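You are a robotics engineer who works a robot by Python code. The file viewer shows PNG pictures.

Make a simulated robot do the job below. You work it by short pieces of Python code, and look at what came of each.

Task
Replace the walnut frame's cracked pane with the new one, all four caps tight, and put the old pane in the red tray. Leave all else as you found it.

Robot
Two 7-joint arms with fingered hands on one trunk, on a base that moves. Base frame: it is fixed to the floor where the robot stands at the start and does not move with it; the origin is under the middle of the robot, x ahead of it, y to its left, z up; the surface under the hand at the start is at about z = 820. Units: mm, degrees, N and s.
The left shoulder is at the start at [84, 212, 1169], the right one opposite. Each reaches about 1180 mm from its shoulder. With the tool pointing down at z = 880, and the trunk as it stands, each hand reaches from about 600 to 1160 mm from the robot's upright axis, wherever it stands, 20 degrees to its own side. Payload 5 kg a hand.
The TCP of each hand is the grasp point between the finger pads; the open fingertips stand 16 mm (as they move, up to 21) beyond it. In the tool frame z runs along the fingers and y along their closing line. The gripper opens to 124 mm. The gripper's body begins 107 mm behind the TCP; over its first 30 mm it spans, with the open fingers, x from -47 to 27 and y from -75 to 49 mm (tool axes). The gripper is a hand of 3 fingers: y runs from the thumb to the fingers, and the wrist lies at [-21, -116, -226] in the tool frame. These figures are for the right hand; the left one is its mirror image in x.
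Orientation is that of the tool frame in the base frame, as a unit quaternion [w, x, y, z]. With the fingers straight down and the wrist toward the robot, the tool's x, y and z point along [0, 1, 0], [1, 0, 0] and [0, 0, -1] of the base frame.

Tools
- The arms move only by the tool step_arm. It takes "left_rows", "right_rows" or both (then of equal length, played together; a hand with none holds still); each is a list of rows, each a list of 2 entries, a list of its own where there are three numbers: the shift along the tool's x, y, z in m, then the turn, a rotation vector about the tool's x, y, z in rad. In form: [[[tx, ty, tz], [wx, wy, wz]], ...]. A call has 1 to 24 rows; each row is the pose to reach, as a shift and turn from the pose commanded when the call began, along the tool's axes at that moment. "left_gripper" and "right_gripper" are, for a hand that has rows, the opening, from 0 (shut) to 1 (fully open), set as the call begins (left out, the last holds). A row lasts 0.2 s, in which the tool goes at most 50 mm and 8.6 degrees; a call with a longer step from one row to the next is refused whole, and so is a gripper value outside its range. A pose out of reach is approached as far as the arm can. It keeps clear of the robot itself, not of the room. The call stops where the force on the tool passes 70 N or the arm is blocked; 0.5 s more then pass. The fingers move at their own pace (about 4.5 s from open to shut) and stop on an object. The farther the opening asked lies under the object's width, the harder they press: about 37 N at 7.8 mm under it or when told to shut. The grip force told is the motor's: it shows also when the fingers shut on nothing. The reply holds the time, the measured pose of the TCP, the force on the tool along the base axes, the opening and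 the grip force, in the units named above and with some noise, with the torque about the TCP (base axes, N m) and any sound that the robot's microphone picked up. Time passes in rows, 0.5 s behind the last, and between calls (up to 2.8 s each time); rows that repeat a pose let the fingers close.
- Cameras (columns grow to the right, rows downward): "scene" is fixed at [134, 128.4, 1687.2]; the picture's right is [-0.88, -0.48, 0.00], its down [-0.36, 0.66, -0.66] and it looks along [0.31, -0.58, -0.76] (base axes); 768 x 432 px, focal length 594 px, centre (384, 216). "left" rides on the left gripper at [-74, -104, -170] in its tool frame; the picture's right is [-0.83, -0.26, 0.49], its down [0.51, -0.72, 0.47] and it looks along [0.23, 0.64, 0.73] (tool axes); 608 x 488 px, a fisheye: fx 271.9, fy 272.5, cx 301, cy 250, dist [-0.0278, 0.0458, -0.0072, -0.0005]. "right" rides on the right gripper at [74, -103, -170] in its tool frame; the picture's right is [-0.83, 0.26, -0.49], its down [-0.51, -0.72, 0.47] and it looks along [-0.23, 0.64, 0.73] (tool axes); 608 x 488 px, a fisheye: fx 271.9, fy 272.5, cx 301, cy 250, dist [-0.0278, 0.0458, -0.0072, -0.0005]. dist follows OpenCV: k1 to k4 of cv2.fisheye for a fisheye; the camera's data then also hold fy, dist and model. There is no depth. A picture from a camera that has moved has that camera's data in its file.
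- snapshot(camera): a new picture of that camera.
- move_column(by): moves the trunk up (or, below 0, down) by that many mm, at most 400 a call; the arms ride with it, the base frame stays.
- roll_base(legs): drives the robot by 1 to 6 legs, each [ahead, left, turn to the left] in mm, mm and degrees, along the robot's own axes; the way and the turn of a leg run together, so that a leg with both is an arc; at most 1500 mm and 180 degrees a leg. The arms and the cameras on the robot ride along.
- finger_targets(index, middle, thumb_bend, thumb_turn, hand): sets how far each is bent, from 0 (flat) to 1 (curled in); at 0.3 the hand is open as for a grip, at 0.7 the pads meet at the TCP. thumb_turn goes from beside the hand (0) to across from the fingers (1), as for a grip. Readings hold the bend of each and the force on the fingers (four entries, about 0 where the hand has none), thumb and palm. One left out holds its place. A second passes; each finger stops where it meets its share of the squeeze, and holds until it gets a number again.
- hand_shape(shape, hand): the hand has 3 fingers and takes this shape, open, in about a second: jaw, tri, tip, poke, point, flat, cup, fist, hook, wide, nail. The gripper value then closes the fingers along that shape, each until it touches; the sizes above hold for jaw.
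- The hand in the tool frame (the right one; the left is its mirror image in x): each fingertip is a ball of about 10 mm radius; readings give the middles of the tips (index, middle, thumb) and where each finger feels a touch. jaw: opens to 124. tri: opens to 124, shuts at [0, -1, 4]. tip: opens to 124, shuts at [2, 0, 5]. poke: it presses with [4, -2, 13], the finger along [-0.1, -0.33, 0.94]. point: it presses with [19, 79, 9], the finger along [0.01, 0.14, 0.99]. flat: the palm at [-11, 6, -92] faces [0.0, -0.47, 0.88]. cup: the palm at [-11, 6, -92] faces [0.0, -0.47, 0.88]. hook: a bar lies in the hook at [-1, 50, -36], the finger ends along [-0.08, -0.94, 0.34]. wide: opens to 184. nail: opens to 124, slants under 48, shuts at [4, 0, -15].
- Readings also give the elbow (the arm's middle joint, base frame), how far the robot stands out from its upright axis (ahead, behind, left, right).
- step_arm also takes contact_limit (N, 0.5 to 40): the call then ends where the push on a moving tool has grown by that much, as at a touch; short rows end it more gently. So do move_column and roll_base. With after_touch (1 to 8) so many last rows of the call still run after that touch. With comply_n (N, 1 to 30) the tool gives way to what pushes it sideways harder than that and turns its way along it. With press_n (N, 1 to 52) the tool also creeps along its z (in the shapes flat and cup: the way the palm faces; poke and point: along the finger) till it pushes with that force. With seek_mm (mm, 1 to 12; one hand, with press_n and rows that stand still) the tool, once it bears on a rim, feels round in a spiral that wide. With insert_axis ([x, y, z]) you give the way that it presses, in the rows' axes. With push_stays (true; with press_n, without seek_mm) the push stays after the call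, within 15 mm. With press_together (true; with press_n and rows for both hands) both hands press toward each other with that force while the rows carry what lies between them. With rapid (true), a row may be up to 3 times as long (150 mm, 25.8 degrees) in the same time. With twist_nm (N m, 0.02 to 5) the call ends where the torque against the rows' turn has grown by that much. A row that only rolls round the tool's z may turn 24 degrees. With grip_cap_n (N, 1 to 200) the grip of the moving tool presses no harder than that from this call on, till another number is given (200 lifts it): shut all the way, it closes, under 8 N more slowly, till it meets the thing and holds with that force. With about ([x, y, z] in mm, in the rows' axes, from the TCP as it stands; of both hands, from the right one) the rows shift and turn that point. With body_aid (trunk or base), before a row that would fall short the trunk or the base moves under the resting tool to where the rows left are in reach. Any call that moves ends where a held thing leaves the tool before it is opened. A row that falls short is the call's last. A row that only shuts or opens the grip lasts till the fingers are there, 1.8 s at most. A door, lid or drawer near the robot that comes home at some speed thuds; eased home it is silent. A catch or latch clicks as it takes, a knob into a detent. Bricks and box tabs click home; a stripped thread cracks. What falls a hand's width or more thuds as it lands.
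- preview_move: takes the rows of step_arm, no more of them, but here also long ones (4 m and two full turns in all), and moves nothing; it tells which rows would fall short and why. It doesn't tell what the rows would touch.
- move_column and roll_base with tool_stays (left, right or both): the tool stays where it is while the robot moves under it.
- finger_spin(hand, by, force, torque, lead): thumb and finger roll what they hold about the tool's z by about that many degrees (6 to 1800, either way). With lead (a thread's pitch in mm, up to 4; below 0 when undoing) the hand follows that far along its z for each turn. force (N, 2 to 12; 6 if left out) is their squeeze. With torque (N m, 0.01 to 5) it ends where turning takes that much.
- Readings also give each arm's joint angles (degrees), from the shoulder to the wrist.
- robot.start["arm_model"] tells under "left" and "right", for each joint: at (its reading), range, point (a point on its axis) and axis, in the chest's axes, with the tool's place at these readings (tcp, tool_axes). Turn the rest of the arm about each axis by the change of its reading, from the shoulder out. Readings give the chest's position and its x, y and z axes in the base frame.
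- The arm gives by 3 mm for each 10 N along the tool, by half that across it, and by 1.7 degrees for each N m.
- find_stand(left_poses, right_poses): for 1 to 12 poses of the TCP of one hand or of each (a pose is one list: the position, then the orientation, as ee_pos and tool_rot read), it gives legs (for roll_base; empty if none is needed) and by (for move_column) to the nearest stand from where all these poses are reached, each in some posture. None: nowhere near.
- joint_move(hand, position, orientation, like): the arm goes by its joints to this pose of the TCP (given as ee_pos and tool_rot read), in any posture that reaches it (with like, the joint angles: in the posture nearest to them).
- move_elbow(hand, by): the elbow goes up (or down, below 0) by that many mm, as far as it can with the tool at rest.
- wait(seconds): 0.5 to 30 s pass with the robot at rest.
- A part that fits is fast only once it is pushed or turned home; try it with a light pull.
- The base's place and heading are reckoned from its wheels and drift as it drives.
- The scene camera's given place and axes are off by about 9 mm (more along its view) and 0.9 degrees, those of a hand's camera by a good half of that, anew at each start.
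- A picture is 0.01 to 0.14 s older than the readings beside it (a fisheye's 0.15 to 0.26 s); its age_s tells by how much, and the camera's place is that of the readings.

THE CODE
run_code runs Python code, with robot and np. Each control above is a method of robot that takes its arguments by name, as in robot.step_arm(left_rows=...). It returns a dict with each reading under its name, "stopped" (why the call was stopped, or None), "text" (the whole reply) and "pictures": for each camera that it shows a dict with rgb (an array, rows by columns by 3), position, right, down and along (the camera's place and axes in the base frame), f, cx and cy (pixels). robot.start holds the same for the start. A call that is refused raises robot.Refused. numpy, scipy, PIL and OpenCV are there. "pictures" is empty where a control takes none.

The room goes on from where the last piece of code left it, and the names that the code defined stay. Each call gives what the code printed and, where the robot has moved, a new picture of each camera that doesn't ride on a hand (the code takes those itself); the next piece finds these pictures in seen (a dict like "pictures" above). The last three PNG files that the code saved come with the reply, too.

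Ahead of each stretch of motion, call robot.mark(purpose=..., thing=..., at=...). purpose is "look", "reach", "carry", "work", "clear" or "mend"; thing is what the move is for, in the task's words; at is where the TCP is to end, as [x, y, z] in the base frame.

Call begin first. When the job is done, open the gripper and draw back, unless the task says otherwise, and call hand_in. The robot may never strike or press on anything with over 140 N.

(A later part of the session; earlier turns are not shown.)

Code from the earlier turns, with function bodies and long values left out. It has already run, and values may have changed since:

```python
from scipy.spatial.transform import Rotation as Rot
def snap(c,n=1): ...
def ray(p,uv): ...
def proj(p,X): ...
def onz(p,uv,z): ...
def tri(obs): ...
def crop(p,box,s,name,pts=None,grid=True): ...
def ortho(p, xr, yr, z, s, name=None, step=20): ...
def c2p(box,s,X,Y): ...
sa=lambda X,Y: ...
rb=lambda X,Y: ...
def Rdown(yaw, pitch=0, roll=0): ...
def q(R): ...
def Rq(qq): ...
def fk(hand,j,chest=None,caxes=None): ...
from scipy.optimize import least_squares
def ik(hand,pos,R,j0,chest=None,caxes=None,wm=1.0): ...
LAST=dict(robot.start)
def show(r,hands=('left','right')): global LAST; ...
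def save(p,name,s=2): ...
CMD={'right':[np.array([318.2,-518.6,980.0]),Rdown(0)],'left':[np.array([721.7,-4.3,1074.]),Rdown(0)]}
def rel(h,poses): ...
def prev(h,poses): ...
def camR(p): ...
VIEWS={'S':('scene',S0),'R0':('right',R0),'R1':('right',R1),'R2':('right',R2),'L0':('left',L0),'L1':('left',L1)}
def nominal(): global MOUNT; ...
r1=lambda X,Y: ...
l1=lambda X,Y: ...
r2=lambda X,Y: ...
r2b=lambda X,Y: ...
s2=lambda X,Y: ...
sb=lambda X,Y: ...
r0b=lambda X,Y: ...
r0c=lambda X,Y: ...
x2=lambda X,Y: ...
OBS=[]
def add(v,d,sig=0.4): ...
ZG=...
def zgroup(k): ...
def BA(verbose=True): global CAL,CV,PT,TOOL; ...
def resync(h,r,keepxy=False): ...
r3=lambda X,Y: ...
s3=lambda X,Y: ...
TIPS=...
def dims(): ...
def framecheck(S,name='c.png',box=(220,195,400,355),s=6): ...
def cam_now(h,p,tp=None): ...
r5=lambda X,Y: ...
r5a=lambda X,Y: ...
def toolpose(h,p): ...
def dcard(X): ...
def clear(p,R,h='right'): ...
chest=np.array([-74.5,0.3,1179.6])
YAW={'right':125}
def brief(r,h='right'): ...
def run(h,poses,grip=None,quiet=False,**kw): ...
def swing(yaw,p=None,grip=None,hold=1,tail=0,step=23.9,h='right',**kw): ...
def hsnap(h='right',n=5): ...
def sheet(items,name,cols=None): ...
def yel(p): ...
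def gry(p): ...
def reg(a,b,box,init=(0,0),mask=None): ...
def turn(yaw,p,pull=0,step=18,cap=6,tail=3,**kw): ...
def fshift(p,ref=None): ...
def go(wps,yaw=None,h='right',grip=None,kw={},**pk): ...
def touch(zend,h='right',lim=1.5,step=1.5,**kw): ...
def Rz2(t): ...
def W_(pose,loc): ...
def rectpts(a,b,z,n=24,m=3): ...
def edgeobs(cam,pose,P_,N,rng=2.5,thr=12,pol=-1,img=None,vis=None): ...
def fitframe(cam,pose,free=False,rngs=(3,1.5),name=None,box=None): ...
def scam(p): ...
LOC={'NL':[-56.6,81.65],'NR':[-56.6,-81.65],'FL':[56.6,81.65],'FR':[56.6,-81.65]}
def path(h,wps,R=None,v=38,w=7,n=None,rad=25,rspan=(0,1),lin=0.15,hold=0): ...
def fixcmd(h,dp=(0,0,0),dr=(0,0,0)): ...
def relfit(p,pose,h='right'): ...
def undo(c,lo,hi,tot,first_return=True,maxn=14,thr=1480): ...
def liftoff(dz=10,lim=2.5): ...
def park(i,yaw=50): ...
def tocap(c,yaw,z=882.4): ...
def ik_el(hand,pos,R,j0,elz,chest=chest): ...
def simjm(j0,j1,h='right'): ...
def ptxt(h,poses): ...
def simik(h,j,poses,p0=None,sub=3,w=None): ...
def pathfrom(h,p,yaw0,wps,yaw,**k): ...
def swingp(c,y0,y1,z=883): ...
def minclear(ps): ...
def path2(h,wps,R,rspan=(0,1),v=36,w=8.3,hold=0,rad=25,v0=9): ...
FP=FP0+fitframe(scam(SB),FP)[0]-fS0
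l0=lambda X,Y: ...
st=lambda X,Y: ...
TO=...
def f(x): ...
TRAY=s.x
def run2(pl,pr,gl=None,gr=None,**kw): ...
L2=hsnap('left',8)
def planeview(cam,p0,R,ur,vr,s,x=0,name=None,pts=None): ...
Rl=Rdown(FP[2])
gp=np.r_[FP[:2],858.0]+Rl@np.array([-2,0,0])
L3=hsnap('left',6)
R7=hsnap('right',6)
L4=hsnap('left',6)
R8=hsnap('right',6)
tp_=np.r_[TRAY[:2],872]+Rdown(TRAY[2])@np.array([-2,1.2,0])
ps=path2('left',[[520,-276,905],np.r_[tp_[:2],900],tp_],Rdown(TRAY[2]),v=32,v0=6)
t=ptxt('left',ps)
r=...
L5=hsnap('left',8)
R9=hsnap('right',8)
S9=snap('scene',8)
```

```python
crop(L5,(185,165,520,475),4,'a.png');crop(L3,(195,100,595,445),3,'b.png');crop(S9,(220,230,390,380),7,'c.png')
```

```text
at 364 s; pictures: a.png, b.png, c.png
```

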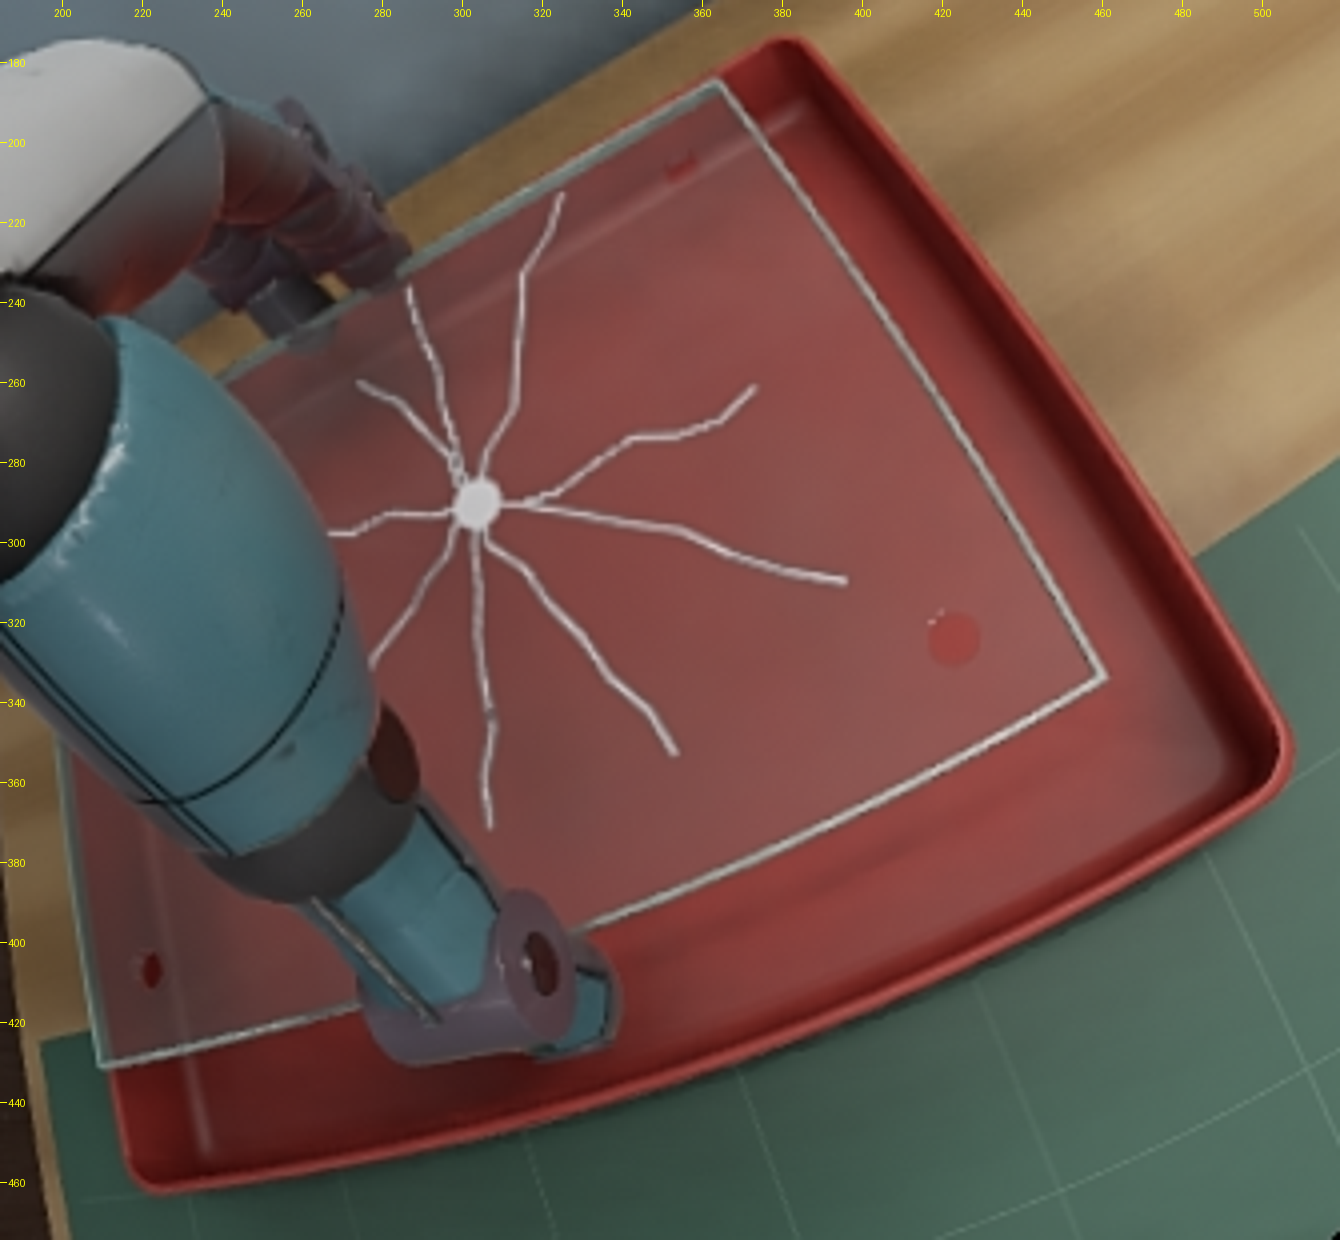

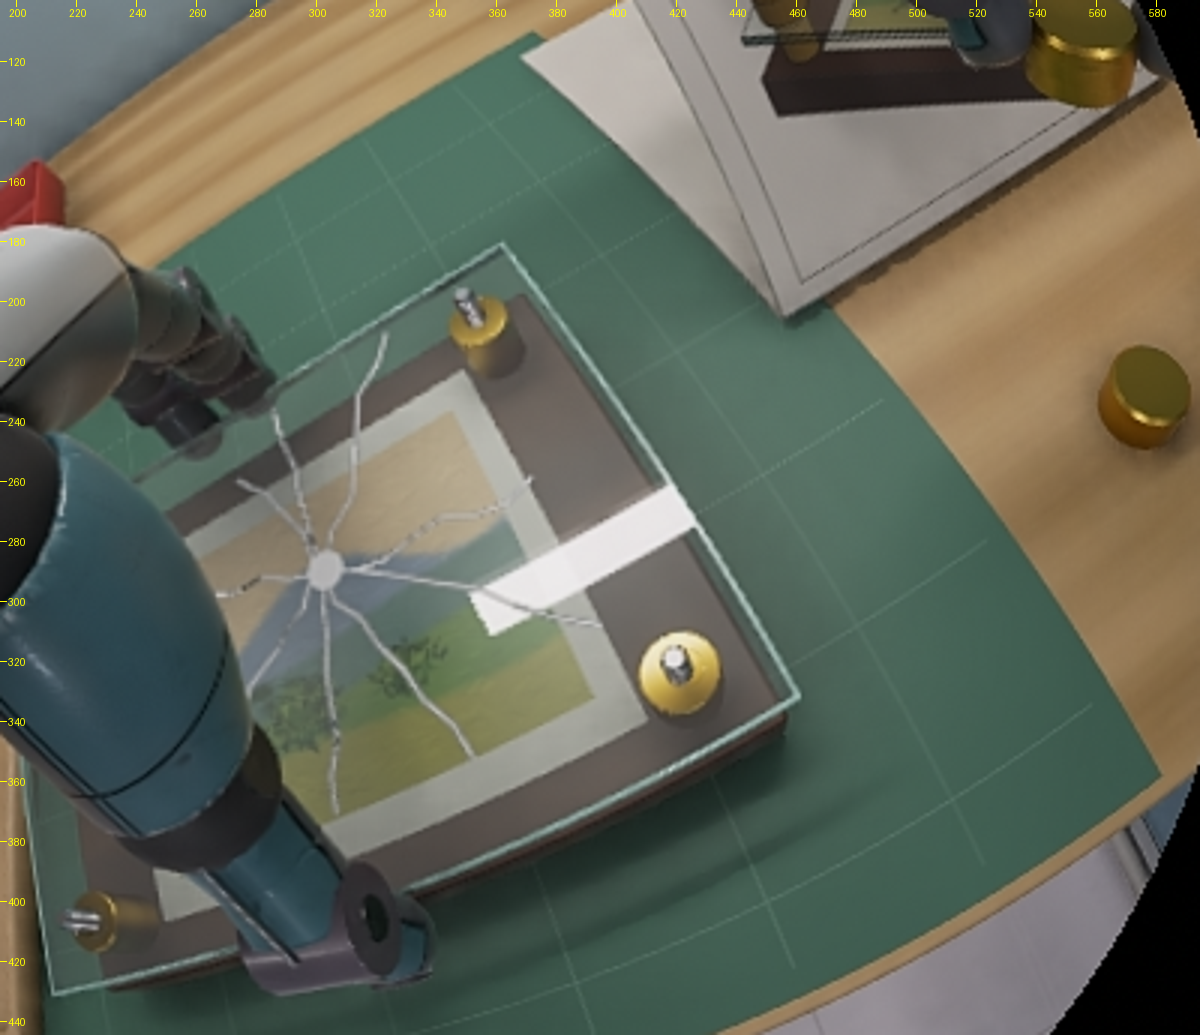

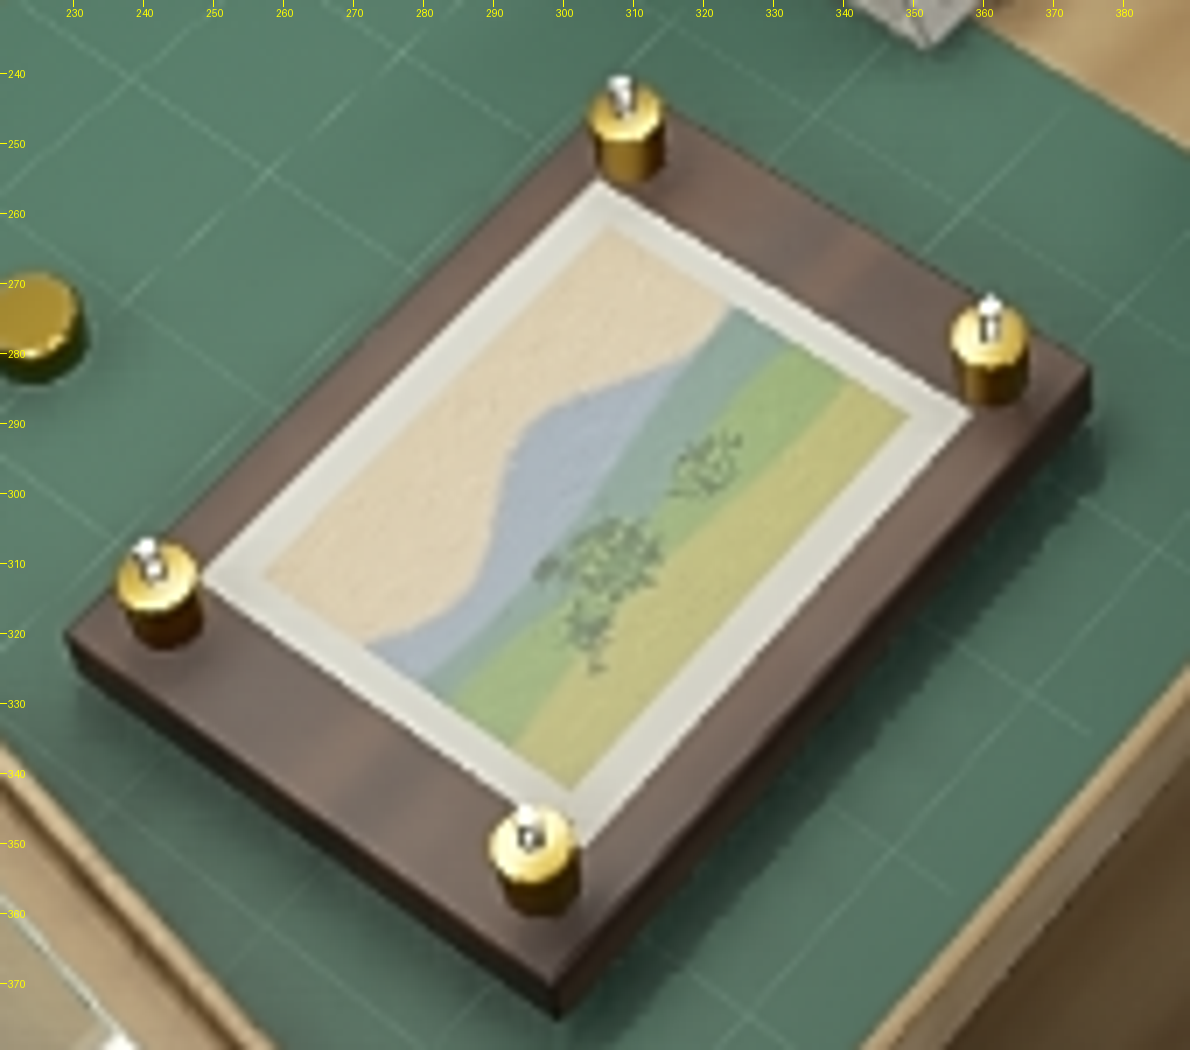

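```python
l2=lambda X,Y:c2p((240,170),4,X,Y);l3=lambda X,Y:c2p((195,100),3,X,Y);l4=lambda X,Y:c2p((195,170),4,X,Y);l5=lambda X,Y:c2p((185,165),4,X,Y)
r9=lambda X,Y:c2p((140,100),7,X,Y);s9=lambda X,Y:c2p((220,230),7,X,Y)
def avgtp(h,p):
    a,Ra,b,Rb=toolpose(h,p);return ((a+b+p['cmd'][0])/3,Rot.from_matrix([Ra,Rb]).mean().as_matrix())
for k,p in [('L2',L2),('L3',L3),('L4',L4),('L5',L5)]: VIEWS[k]=('left',p)
VIEWS['R9']=('right',R9)
Mold=dict(MOUNT);nominal();print(Mold['left'][0],MOUNT['left'][0],Mold['right'][0],MOUNT['right'][0])
for k in ['L2','L3','L4','L5','R9']: VIEWS[k][1]['tp']=avgtp(*VIEWS[k])
ZG['post']='zpost'
import inspect
add('S',{'pic2FR':s9(599,178),'pic2NR':s9(974,412),'pic2FL':s9(200,578),'postFR':s9(626,113),'postNR':s9(990,334),'postFL':s9(158,578),'postNL':s9(533,844)})
add('S',{'studFR':s9(621,83),'studNR':s9(990,303),'studFL':s9(146,547),'studNL':s9(527,813)},0.6)
add('R9',{'pic2NL':r9(176,237),'pic2FL':r9(675,239),'pic2FR':r9(888,716),'postNR':r9(355,769),'postFR':r9(937,707)})
add('R9',{'studNR':r9(368,724),'studFR':r9(965,669),'studNL':r9(205,99),'studFL':r9(692,122),'matNR':x2(279,638),'card':x2(536,547),'cardT':x2(970,288),'matNL':x2(242,99)},0.7)
add('L2',{'pic2FR':l2(532,340),'pic2NR':l2(730,728),'pic2FL':l2(115,575),'postNR':l2(766,683),'postFR':l2(553,293),'studNR':l2(763,671),'studFR':l2(540,270)})
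add('L2',{'card':l2(882,283),'matNR':x2(1109,735),'matFR':x2(776,284),'newNR':x2(433,858),'newNL':x2(274,846)},0.7)
add('L3',{'pic2FR':l3(465,368),'pic2NR':l3(647,719),'pic2NL':l3(166,921),'postNR':l3(680,672),'postFR':l3(479,320),'studNR':l3(674,657),'studFR':l3(463,296),'matNR':l3(1162,775),'matFR':l3(532,30)},0.5)
add('L3',{'card':l3(786,317),'studNL':l3(69,920),'postNL':l3(95,922),'newNR':x2(339,857)},0.7)
add('L4',{'pic2FR':l4(658,266),'pic2NR':l4(884,701),'postNR':l4(921,648),'postFR':l4(677,210),'studNR':l4(916,633),'studFR':l4(657,180)})
add('L4',{'card':l4(1054,203),'studNL':l4(174,952),'postNL':l4(205,953)},0.7)
add('L5',{'matFL':l5(39,1042)},0.5)
EXTRA=[lambda P:[(P['chip'][2]-864.1)/0.8]]
_zg=zgroup
def BA2():
    global zgroup
    BA_src=BA
    return BA()
ZG['post']='zpost'
# give the new height group a start value
import types
def BA(verbose=True):
    global CAL,PT,CV,TOOL
    names=sorted({o[1] for o in OBS}); idx={};x0=[]
    def reg_(n,v): idx[n]=slice(len(x0),len(x0)+len(v)); x0.extend(v)
    for c in ['scene','left','right']: reg_(c,list(CAL[c]))
    reg_('odo',[0.]*3)
    for v,(c,p) in VIEWS.items():
        if c!='scene': reg_('v'+v,[0.]*6)
    zi={'zcap':877,'zpane':864,'zpic':842,'zmat':820,'znew':856,'zstud':874,'zpost':860}
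    for n in names:
        ob=[(CV.get(o[0],VIEWS[o[0]][1]),o[2]) for o in OBS if o[1]==n]; g=zgroup(n)
        if g:
            if g not in idx: reg_(g,[zi[g]])
            reg_(n,list(onz(*ob[0],zi[g])[:2]))
        else: reg_(n,list(tri(ob)[0]))
    CR={v:camR(p) for v,(c,p) in VIEWS.items()};ZN={n:zgroup(n) for n in names}
    def unpack(x):
        pts={n:(np.r_[x[idx[n]],x[idx[ZN[n]]]] if ZN[n] else x[idx[n]]) for n in names}
        cams={};tools={}
        for v,(c,p) in VIEWS.items():
            d=x[idx[c]]
            if c=='scene': pos=p['position']+d[:3];R=CR[v]@Rot.from_rotvec(np.radians(d[3:])).as_matrix()
            else:
                tm,Rm=MOUNT[c];Rt=CR[v]@Rm.T;pt=p['position']-Rt@tm
                if 'tp' in p: pt,Rt=p['tp']
                e=x[idx['v'+v]];pt=pt+e[:3];Rt=Rot.from_rotvec(np.radians(e[3:])).as_matrix()@Rt
                if v in('R0','L0'):
                    o=x[idx['odo']];Ro=Rot.from_euler('z',o[2],degrees=True).as_matrix();pt=Ro@pt+[o[0],o[1],0];Rt=Ro@Rt
                tools[v]=(pt,Rt);pos=pt+Rt@(tm+d[:3]);R=Rt@Rm@Rot.from_rotvec(np.radians(d[3:])).as_matrix()
            cams[v]=dict(p,position=pos,right=R[:,0],down=R[:,1],along=R[:,2])
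        return pts,cams,tools
    def f(x):
        pts,cams,tools=unpack(x);r=[]
        for v,n,uv,s in OBS: r.extend((proj(cams[v],pts[n])-uv)/s)
        for v,vt,tp,uv,s in TIPS:
            X=tools[vt][0]+tools[vt][1]@np.array(tp); r.extend((proj(cams[v],X)-uv)*np.linalg.norm(X-cams[v]['position'])/cams[v]['f']/s)
        r.extend(x[idx['scene']]/[7,7,7,.6,.6,.6])
        for c in['left','right']: r.extend(x[idx[c]]/[3.5,3.5,3.5,.35,.35,.35])
        r.extend(x[idx['odo']]/[2,1.5,.15])
        for v,(c,p) in VIEWS.items():
            if c!='scene': r.extend(x[idx['v'+v]]/np.array([.6,.6,.6,.1,.1,.1])/(0.8 if 'tp' in p else 1.2))
        for g in EXTRA: r.extend(g(pts))
        return np.array(r)
    s=least_squares(f,np.array(x0),loss='soft_l1',f_scale=2,x_scale='jac',max_nfev=25); x=s.x
    sd=np.sqrt(np.diag(np.linalg.pinv(s.jac.T@s.jac)))
    PT,CV,TOOL=unpack(x);CAL={c:x[idx[c]] for c in ['scene','left','right']}
    if verbose:
        for n in idx: print(n,x[idx[n]],'+-',sd[idx[n]])
        r=f(x);print('cost',s.cost,len(r)-len(x))
        for i,o in enumerate(OBS):
            if np.abs(r[2*i:2*i+2]).max()>2: print('  res',o[0],o[1],r[2*i:2*i+2]*o[3])
BA()
def rectfit(pre):
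    Q=np.array([PT[pre+k][:2] for k in LOC]);sg=np.sign(np.array([LOC[k] for k in LOC]))
    s=least_squares(lambda x:(W_(x[:3],sg*x[3:5])-Q).ravel(),[*Q.mean(0),-10,60,80]);return s.x,np.abs(s.fun).max()
for pre in ['cap','pane','pic','pic2','post','stud','new']: print(pre,*rectfit(pre))
TO+=[('L5',l5(740,52),0,1),('L5',l5(850,96),1,-1),('L5',l5(1197,553),1,-1),('L5',l5(1205,845),0,-1),('L5',l5(735,1064),0,-1),('L5',l5(220,1187),0,-1),('L5',l5(116,1110),1,1)]
def f(x): return [((onz(CV[v],uv,x[5])[:2]-x[:2])@Rz2(x[2]))[a]-s*x[3+a] for v,uv,a,s in TO]
s=least_squares(f,TRAY);print(s.x,s.fun);TRAY=s.x;print(TOOL['L5'][0])
```

```text
[ -74.19 -105.04 -168.95] [ -73.44 -104.83 -169.25] [  72.88 -103.61 -170.1 ] [  73.06 -103.57 -170.13]
scene [-0.78 -6.92 -6.81 -0.56  0.54  0.61] +- [3.31 3.3  2.84 0.2  0.2  0.13]
left [-2.54  3.21 -2.09 -0.29  0.19 -0.22] +- [0.85 0.86 0.83 0.17 0.15 0.11]
right [-1.81 -3.94 -5.82  0.11 -0.16 -0.16] +- [0.69 0.66 0.84 0.12 0.13 0.11]
odo [-0.88 -0.12 -0.04] +- [0.9  0.95 0.08]
vR0 [-0.19 -0.25 -0.72 -0.05  0.05 -0.01] +- [0.67 0.65 0.57 0.09 0.11 0.09]
vR1 [-0.57 -0.31  1.55  0.07 -0.2   0.01] +- [0.59 0.52 0.8  0.1  0.14 0.08]
vR2 [-0.68 -0.03 -0.13  0.    0.06  0.04] +- [0.48 0.42 0.52 0.09 0.11 0.08]
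vL0 [ 0.08  0.22  0.09  0.03 -0.01 -0.01] +- [0.68 0.69 0.72 0.12 0.12 0.12]
vL1 [ 0.13 -0.41  0.51 -0.07 -0.   -0.07] +- [0.45 0.49 0.53 0.08 0.08 0.08]
vR3 [ 0.76  0.5  -0.02 -0.03  0.06  0.05] +- [0.5  0.43 0.52 0.11 0.12 0.11]
vR5 [ 0.21  0.61  0.03  0.01  0.02 -0.02] +- [0.57 0.63 0.54 0.11 0.11 0.1 ]
vL2 [ 0.25 -0.39 -0.07 -0.01 -0.02  0.08] +- [0.33 0.33 0.41 0.07 0.08 0.07]
vL3 [-0.08  0.1   0.62  0.01  0.   -0.02] +- [0.32 0.32 0.45 0.07 0.08 0.07]
vL4 [ 0.14  0.5  -1.81  0.05  0.02 -0.01] +- [0.33 0.32 0.61 0.08 0.08 0.07]
vL5 [-0.4   0.08 -0.06 -0.    0.01  0.04] +- [0.51 0.46 0.45 0.08 0.08 0.08]
vR9 [ 0.11 -0.16  0.01 -0.02 -0.01 -0.03] +- [0.4  0.39 0.41 0.07 0.08 0.07]
zcap [876.33] +- [0.7]
capFL [ 583.32 -257.75] +- [0.76 0.76]
capFR [ 556.89 -419.48] +- [0.72 0.63]
capNL [ 471.32 -239.26] +- [0.68 0.71]
capNR [ 444.33 -401.05] +- [0.55 0.5 ]
card [ 498.54 -454.45  824.72] +- [0.68 0.56 1.03]
cardBR [ 429.37 -870.34  824.53] +- [3.   7.7  6.11]
cardT [ 648.53 -479.61 1084.79] +- [1.82 0.86 1.03]
zpane [863.66] +- [0.63]
chip [ 518.97 -346.31] +- [0.62 0.58]
znew [855.31] +- [0.9]
holeFR [ 589.87 -129.77] +- [0.9 0.9]
holeNR [482.16 -95.16] +- [0.92 0.87]
zmat [820.34] +- [0.98]
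matFL [804.43  85.79] +- [1.26 1.51]
matFR [ 704.82 -505.23] +- [1.88 1.35]
matNL [434.61 146.47] +- [1.54 3.24]
matNR [ 335.42 -442.82] +- [0.57 0.55]
newFL [662.62  37.42] +- [1.14 1.16]
newFR [ 601.01 -152.02] +- [0.87 0.87]
newNL [520.1   82.74] +- [1.44 2.32]
newNR [ 458.85 -106.87] +- [0.86 1.13]
paneFL [ 604.81 -242.85] +- [0.83 0.9 ]
paneFR [ 571.24 -440.3 ] +- [0.82 0.68]
paneNL [ 456.72 -219.12] +- [0.69 0.77]
paneNR [ 423.75 -415.86] +- [0.53 0.5 ]
zpic [842.38] +- [0.76]
pic2FL [ 564.39 -225.68] +- [0.87 0.83]
pic2FR [ 544.2  -366.68] +- [0.72 0.62]
pic2NL [ 447.68 -209.31] +- [0.78 0.96]
pic2NR [ 427.44 -349.5 ] +- [0.58 0.57]
picFL [ 583.48 -269.19] +- [0.79 0.75]
picFR [ 560.07 -409.53] +- [0.79 0.68]
picNL [ 467.46 -249.83] +- [0.71 0.76]
picNR [ 443.78 -390.28] +- [0.69 0.62]
zpost [859.31] +- [0.81]
postFL [ 563.87 -214.33] +- [1.05 0.99]
postFR [ 540.87 -377.23] +- [0.74 0.61]
postNL [ 451.3  -197.76] +- [0.78 0.84]
postNR [ 427.88 -360.78] +- [0.57 0.55]
zstud [870.82] +- [0.87]
studFL [ 564.56 -214.9 ] +- [1.15 1.12]
studFR [ 541.44 -377.05] +- [0.82 0.63]
studNL [ 450.96 -198.93] +- [0.81 0.94]
studNR [ 428.04 -360.99] +- [0.59 0.56]
tabNR [ 255.02 -853.57  834.22] +- [ 5.99 48.45 40.  ]
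cost 66.11956448520542 222
cap [ 513.97 -329.38   -9.36   56.89   81.97] 0.16451864763996582
pane [ 514.13 -329.53   -9.47   74.87   99.94] 0.47680864302435566
pic [ 513.7  -329.71   -9.49   58.88   71.18] 0.11783639587662265
pic2 [ 495.93 -287.79   -8.18   58.97   71.02] 0.20466077547771988
post [ 495.98 -287.53   -8.18   56.99   82.3 ] 0.2301120458131436
stud [ 496.25 -287.97   -8.07   57.31   81.87] 0.07807656641932681
new [560.64 -34.68 -17.84  74.68  99.62] 0.3701416693883175
[ 826.19 -109.33   -9.62  104.45  129.55  849.8 ] [ 2.28  1.07  0.08 -0.49  0.78 -0.46  0.43 -1.1   1.9   1.78 -0.99 -1.29  0.94  1.92 -1.63 -3.5   1.63  1.57 -0.53 -2.17 -1.9   1.42 -0.37 -1.23
 -0.33  1.09 -0.91]
[ 826.42 -112.55  872.53]
at 364 s; pictures: none, as the robot has not moved
```

```python
p0,Rl=CMD['left'];p0=p0.copy()
r=run('left',[(np.r_[p0[:2],z],Rl) for z in (867,862,857,852,847,843,840,838,836,834.5,833,831.5,830)],contact_limit=2.0)
if r['stopped']: CMD['left'][0][2]=r['left_ee_pos'][2]-0.4
L6=hsnap('left',4);R10=hsnap('right',6)
crop(L6,(185,140,520,475),3,'a.png');crop(R10,(235,20,395,160),7,'b.png')
```

```text
t 367.5 pos [826.3, -112.1, 833.3] d [0.6 0.1 3.3] dr [-0.1 -0.2 -0.1] F [-0.1, -0.7, 0.0] T [0.02, -0.07, 0.04] w 146.5 ff [7.0, 7.2, 0.0, 0.0, 13.0, 0.0] 
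    tips [[-8.6, 81.7, -3.5], [15.1, 82.3, 0.3], [-0.3, -84.2, -5.3]] touch [[-8.9, 73.4, -5.3], [14.8, 75.2, 0.8], [-0.5, -76.5, -5.1]] j [107.0, 8.0, -77.0, 61.0, 46.0, -64.0, 46.0] ["stopped in row 13 (left hand): the force on the tool changed by as much as was asked; the commanded pose now lies on the row's line, as far along as the tool got"]
at 367 s; pictures: scene, a.png, b.png
```

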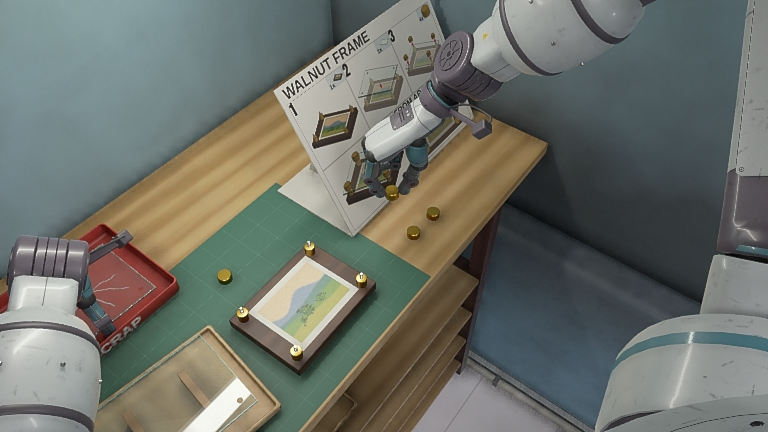

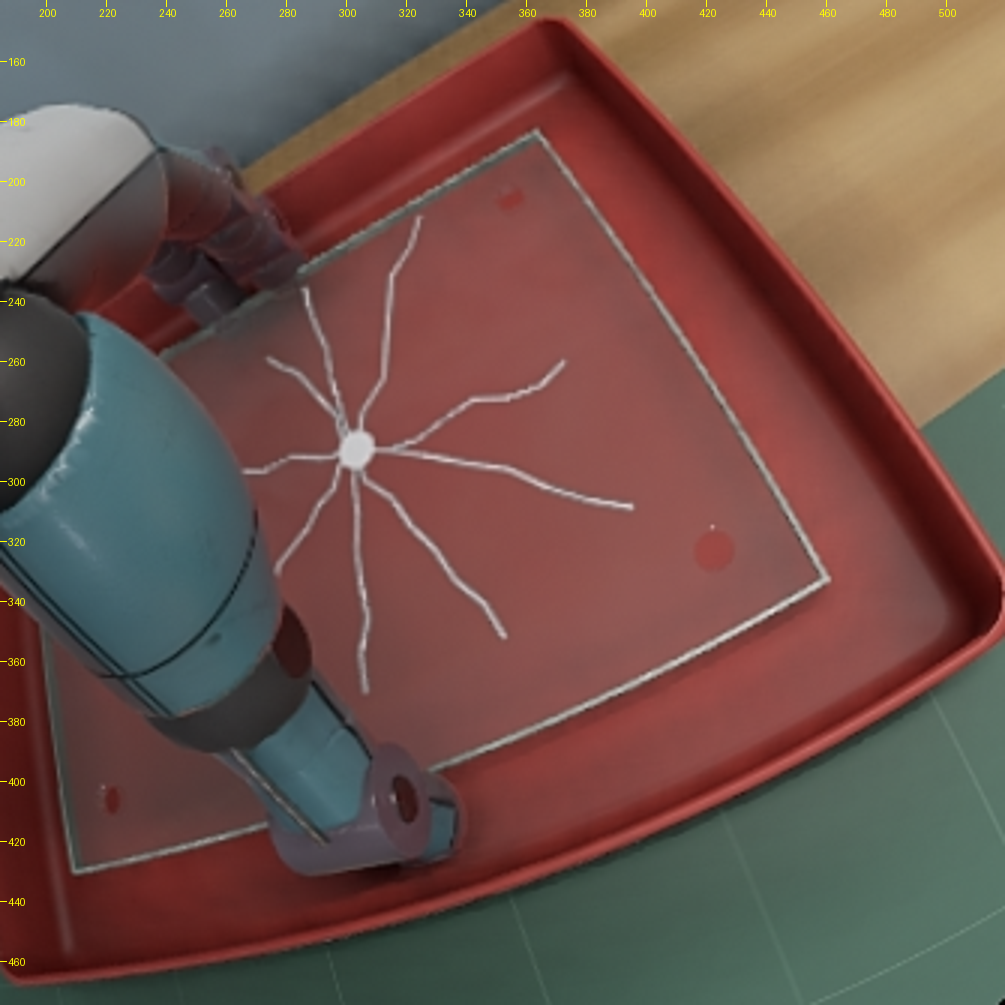

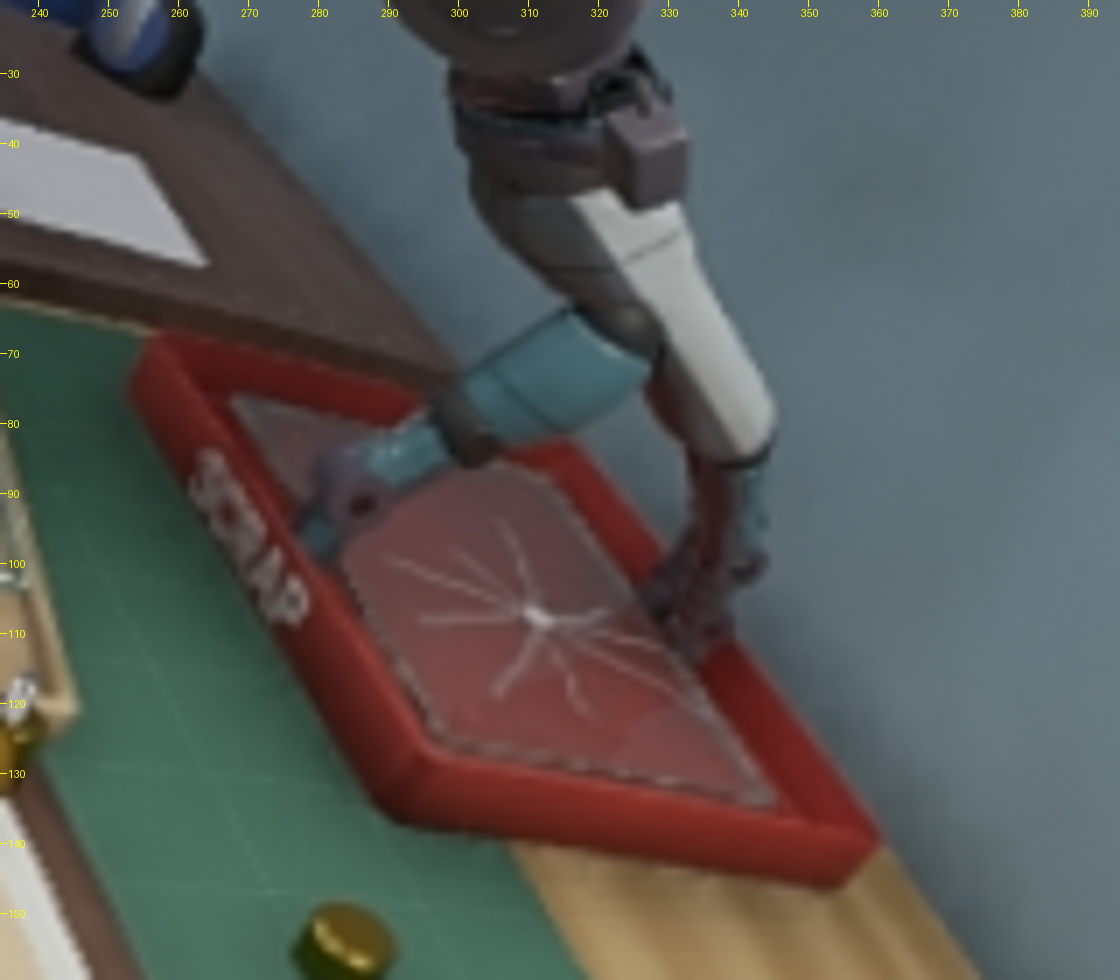

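```python
robot.mark(purpose='clear',thing='cracked pane',at=[826,-112,872])
p0=CMD['left'][0].copy()
r=run('left',[(p0,Rl)]*3+[(p0+[0,0,d],Rl) for d in (3,9,19,31,42)],grip=156/184)
L7=hsnap('left',4)
crop(L7,(185,140,520,475),2,'a.png')
NEW=rectfit('new')[0][:3];Rn=Rdown(NEW[2]);gn=np.r_[NEW[:2],850.3]+Rn@np.array([-3.5,1.0,0])
if max(r['left_finger forces'])<1:
    robot.mark(purpose='reach',thing='new pane',at=[float(x) for x in gn])
    ps=path2('left',[[800,-105,900],np.r_[gn[:2],900],np.r_[gn[:2],880]],Rn);t=ptxt('left',ps);j=simik('left',r['left_joint angles'],ps);print(t,np.round(j),fk('left',j,chest)[2][3])
    if t.startswith('every'):
        r=run('left',ps,grip=168/184);YAW['left']=NEW[2]
L8=hsnap('left',8);R11=hsnap('right',6);S11=snap('scene',6)
c=cam_now('left',L8,avgtp('left',L8))
crop(L8,(195,170,485,450),4,'b.png',[proj(c,W_(NEW,[a*75,b*100,855.3])) for a in(-1,1) for b in(-1,1)]+[proj(c,W_(NEW,[a*57,b*82,853.3])) for a in(-1,1) for b in(-1,1)])
```

```text
t 370.3 pos [825.8, -113.3, 875.6] d [ 0.1 -1.1  0.7] dr [-0.1 -0.2 -0.1] F [-0.1, -0.3, 0.3] T [-0.02, 0.0, -0.01] w 156.7 ff [0.1, 0.0, 0.0, 0.1, 0.1, 0.0] 
    tips [[-9.0, 86.9, -6.5], [15.3, 88.0, -6.6], [-0.4, -89.1, -7.8]] touch None j [109.0, 9.0, -75.0, 62.0, 48.0, -68.0, 45.0] []
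every row is in reach [103.  33. -76. 115.  44. -82.  61.] [ 343.88  440.89 1040.18]
t 373.1 pos [561.3, -38.8, 880.3] d [ 0.8 -0.5  0.3] dr [-0.1  0.2  0.2] F [0.4, -0.3, -0.1] T [0.0, -0.03, -0.01] w 167.9 ff [0.0, 0.0, 0.0, 0.0, 0.0, 0.0] 
    tips [[-8.9, 93.3, -11.6], [14.9, 94.0, -10.7], [0.1, -94.7, -10.6]] touch None j [103.0, 33.0, -76.0, 115.0, 45.0, -81.0, 62.0] []
at 373 s; pictures: scene, a.png, b.png
```

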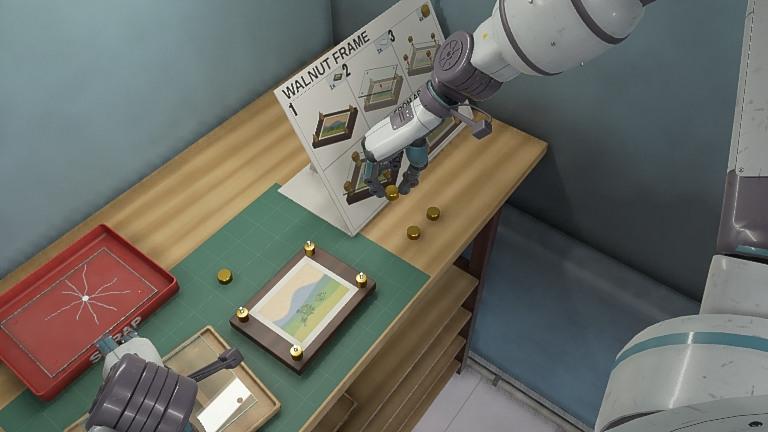

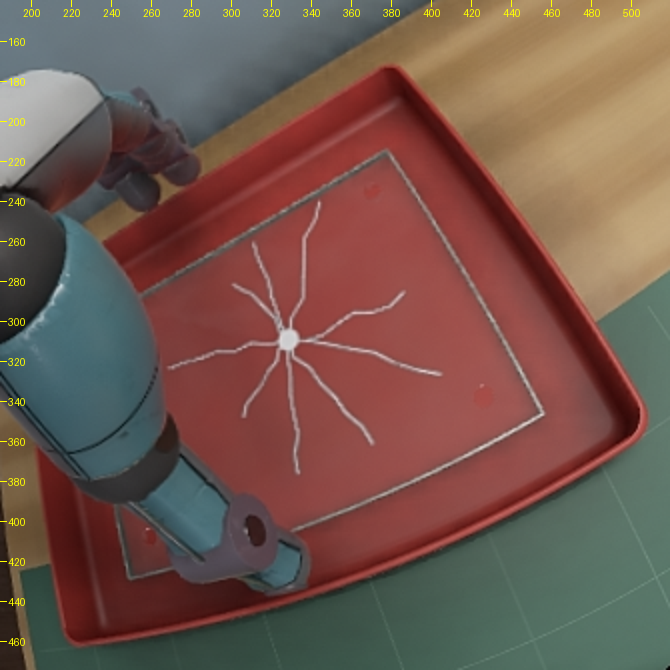

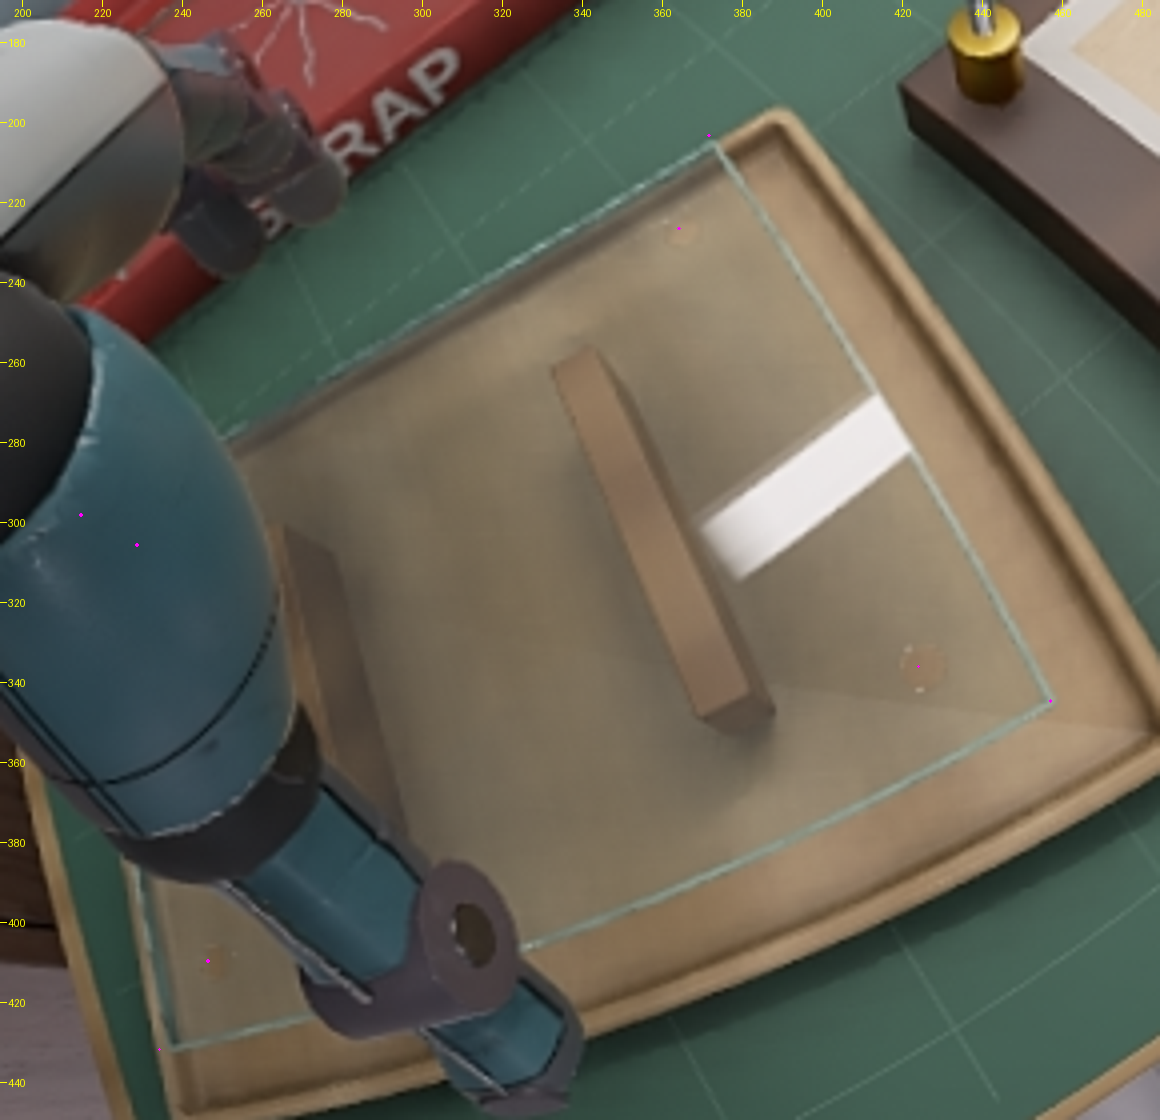

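```python
gn[2]=849.3
r=go([gn],h='left',v=14)
if not r['stopped'] and max(r['left_finger forces'])<1.5:
    r=run('left',[(gn,Rn)]*3,grip=0,grip_cap_n=10)
L9=hsnap('left',8)
ff=LAST['left_finger forces']
FP=rectfit('post')[0][:3]/2+rectfit('pic2')[0][:3]/2
if min(ff[0],ff[1])>2 and ff[4]>6:
    robot.mark(purpose='carry',thing='new pane',at=[float(FP[0]),float(FP[1])-3.5,858])
    Rf=Rdown(FP[2]);pf=np.r_[FP[:2],882]+Rf@np.array([-3.5,1.0,0])
    ps=path2('left',[np.r_[gn[:2],905],np.r_[pf[:2],905],pf],Rf,v=30,v0=4,rspan=(0.15,0.9));t=ptxt('left',ps);print(t)
    if t.startswith('every'):
        r=run('left',ps);YAW['left']=FP[2]
L10=hsnap('left',10);R12=hsnap('right',10)
crop(L10,(195,170,475,445),4,'a.png');crop(R12,(140,80,320,250),6,'b.png');crop(L9,(195,170,475,445),4,'c.png')
```

```text
t 374.3 pos [561.3, -39.0, 851.6] d [ 0.8 -0.7  2.3] dr [-0.1  0.2  0.2] F [0.6, -0.4, -0.4] T [0.02, 0.0, 0.01] w 167.9 ff [0.0, 0.0, 0.0, 0.0, 0.0, 0.1] 
    tips [[-8.9, 93.3, -11.6], [14.9, 94.0, -10.7], [0.1, -94.7, -10.6]] touch None j [101.0, 33.0, -78.0, 115.0, 42.0, -79.0, 62.0] []
t 376.8 pos [560.1, -37.5, 851.8] d [-0.4  0.8  2.5] dr [-0.1  0.2  0. ] F [-0.17, 0.3, 0.56] T [0.0, 0.17, -0.01] w 140.5 ff [10.1, 6.7, 0.1, 0.0, 16.6, 0.0] 
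    tips [[-8.7, 79.4, 0.5], [15.1, 75.7, 4.4], [-1.2, -86.9, -6.5]] touch [[-8.7, 69.8, -4.4], [14.4, 70.1, -1.1], [-0.6, -80.3, -4.3]] j [101.0, 33.0, -78.0, 115.0, 42.0, -79.0, 62.0] []
every row is in reach
t 377.9 pos [554.9, -60.6, 904.8] d [ 58.5 230.7  22.8] dr [-0.2 -0.1 -9.1] F [-0.3, 0.4, -0.7] T [0.02, 0.02, -0.02] w 124.5 ff [0.0, 0.0, 0.0, 0.1, 0.0, 0.0] 
    tips [[-7.9, 60.0, 7.3], [16.1, 60.4, 5.0], [0.3, -79.9, -1.9]] touch None j [105.0, 30.0, -76.0, 115.0, 46.0, -84.0, 64.0] ['stopped in row 4 (left hand): the held thing left the tool; the commanded pose is now the measured one']
at 383 s; pictures: scene, a.png, b.png, c.png
```

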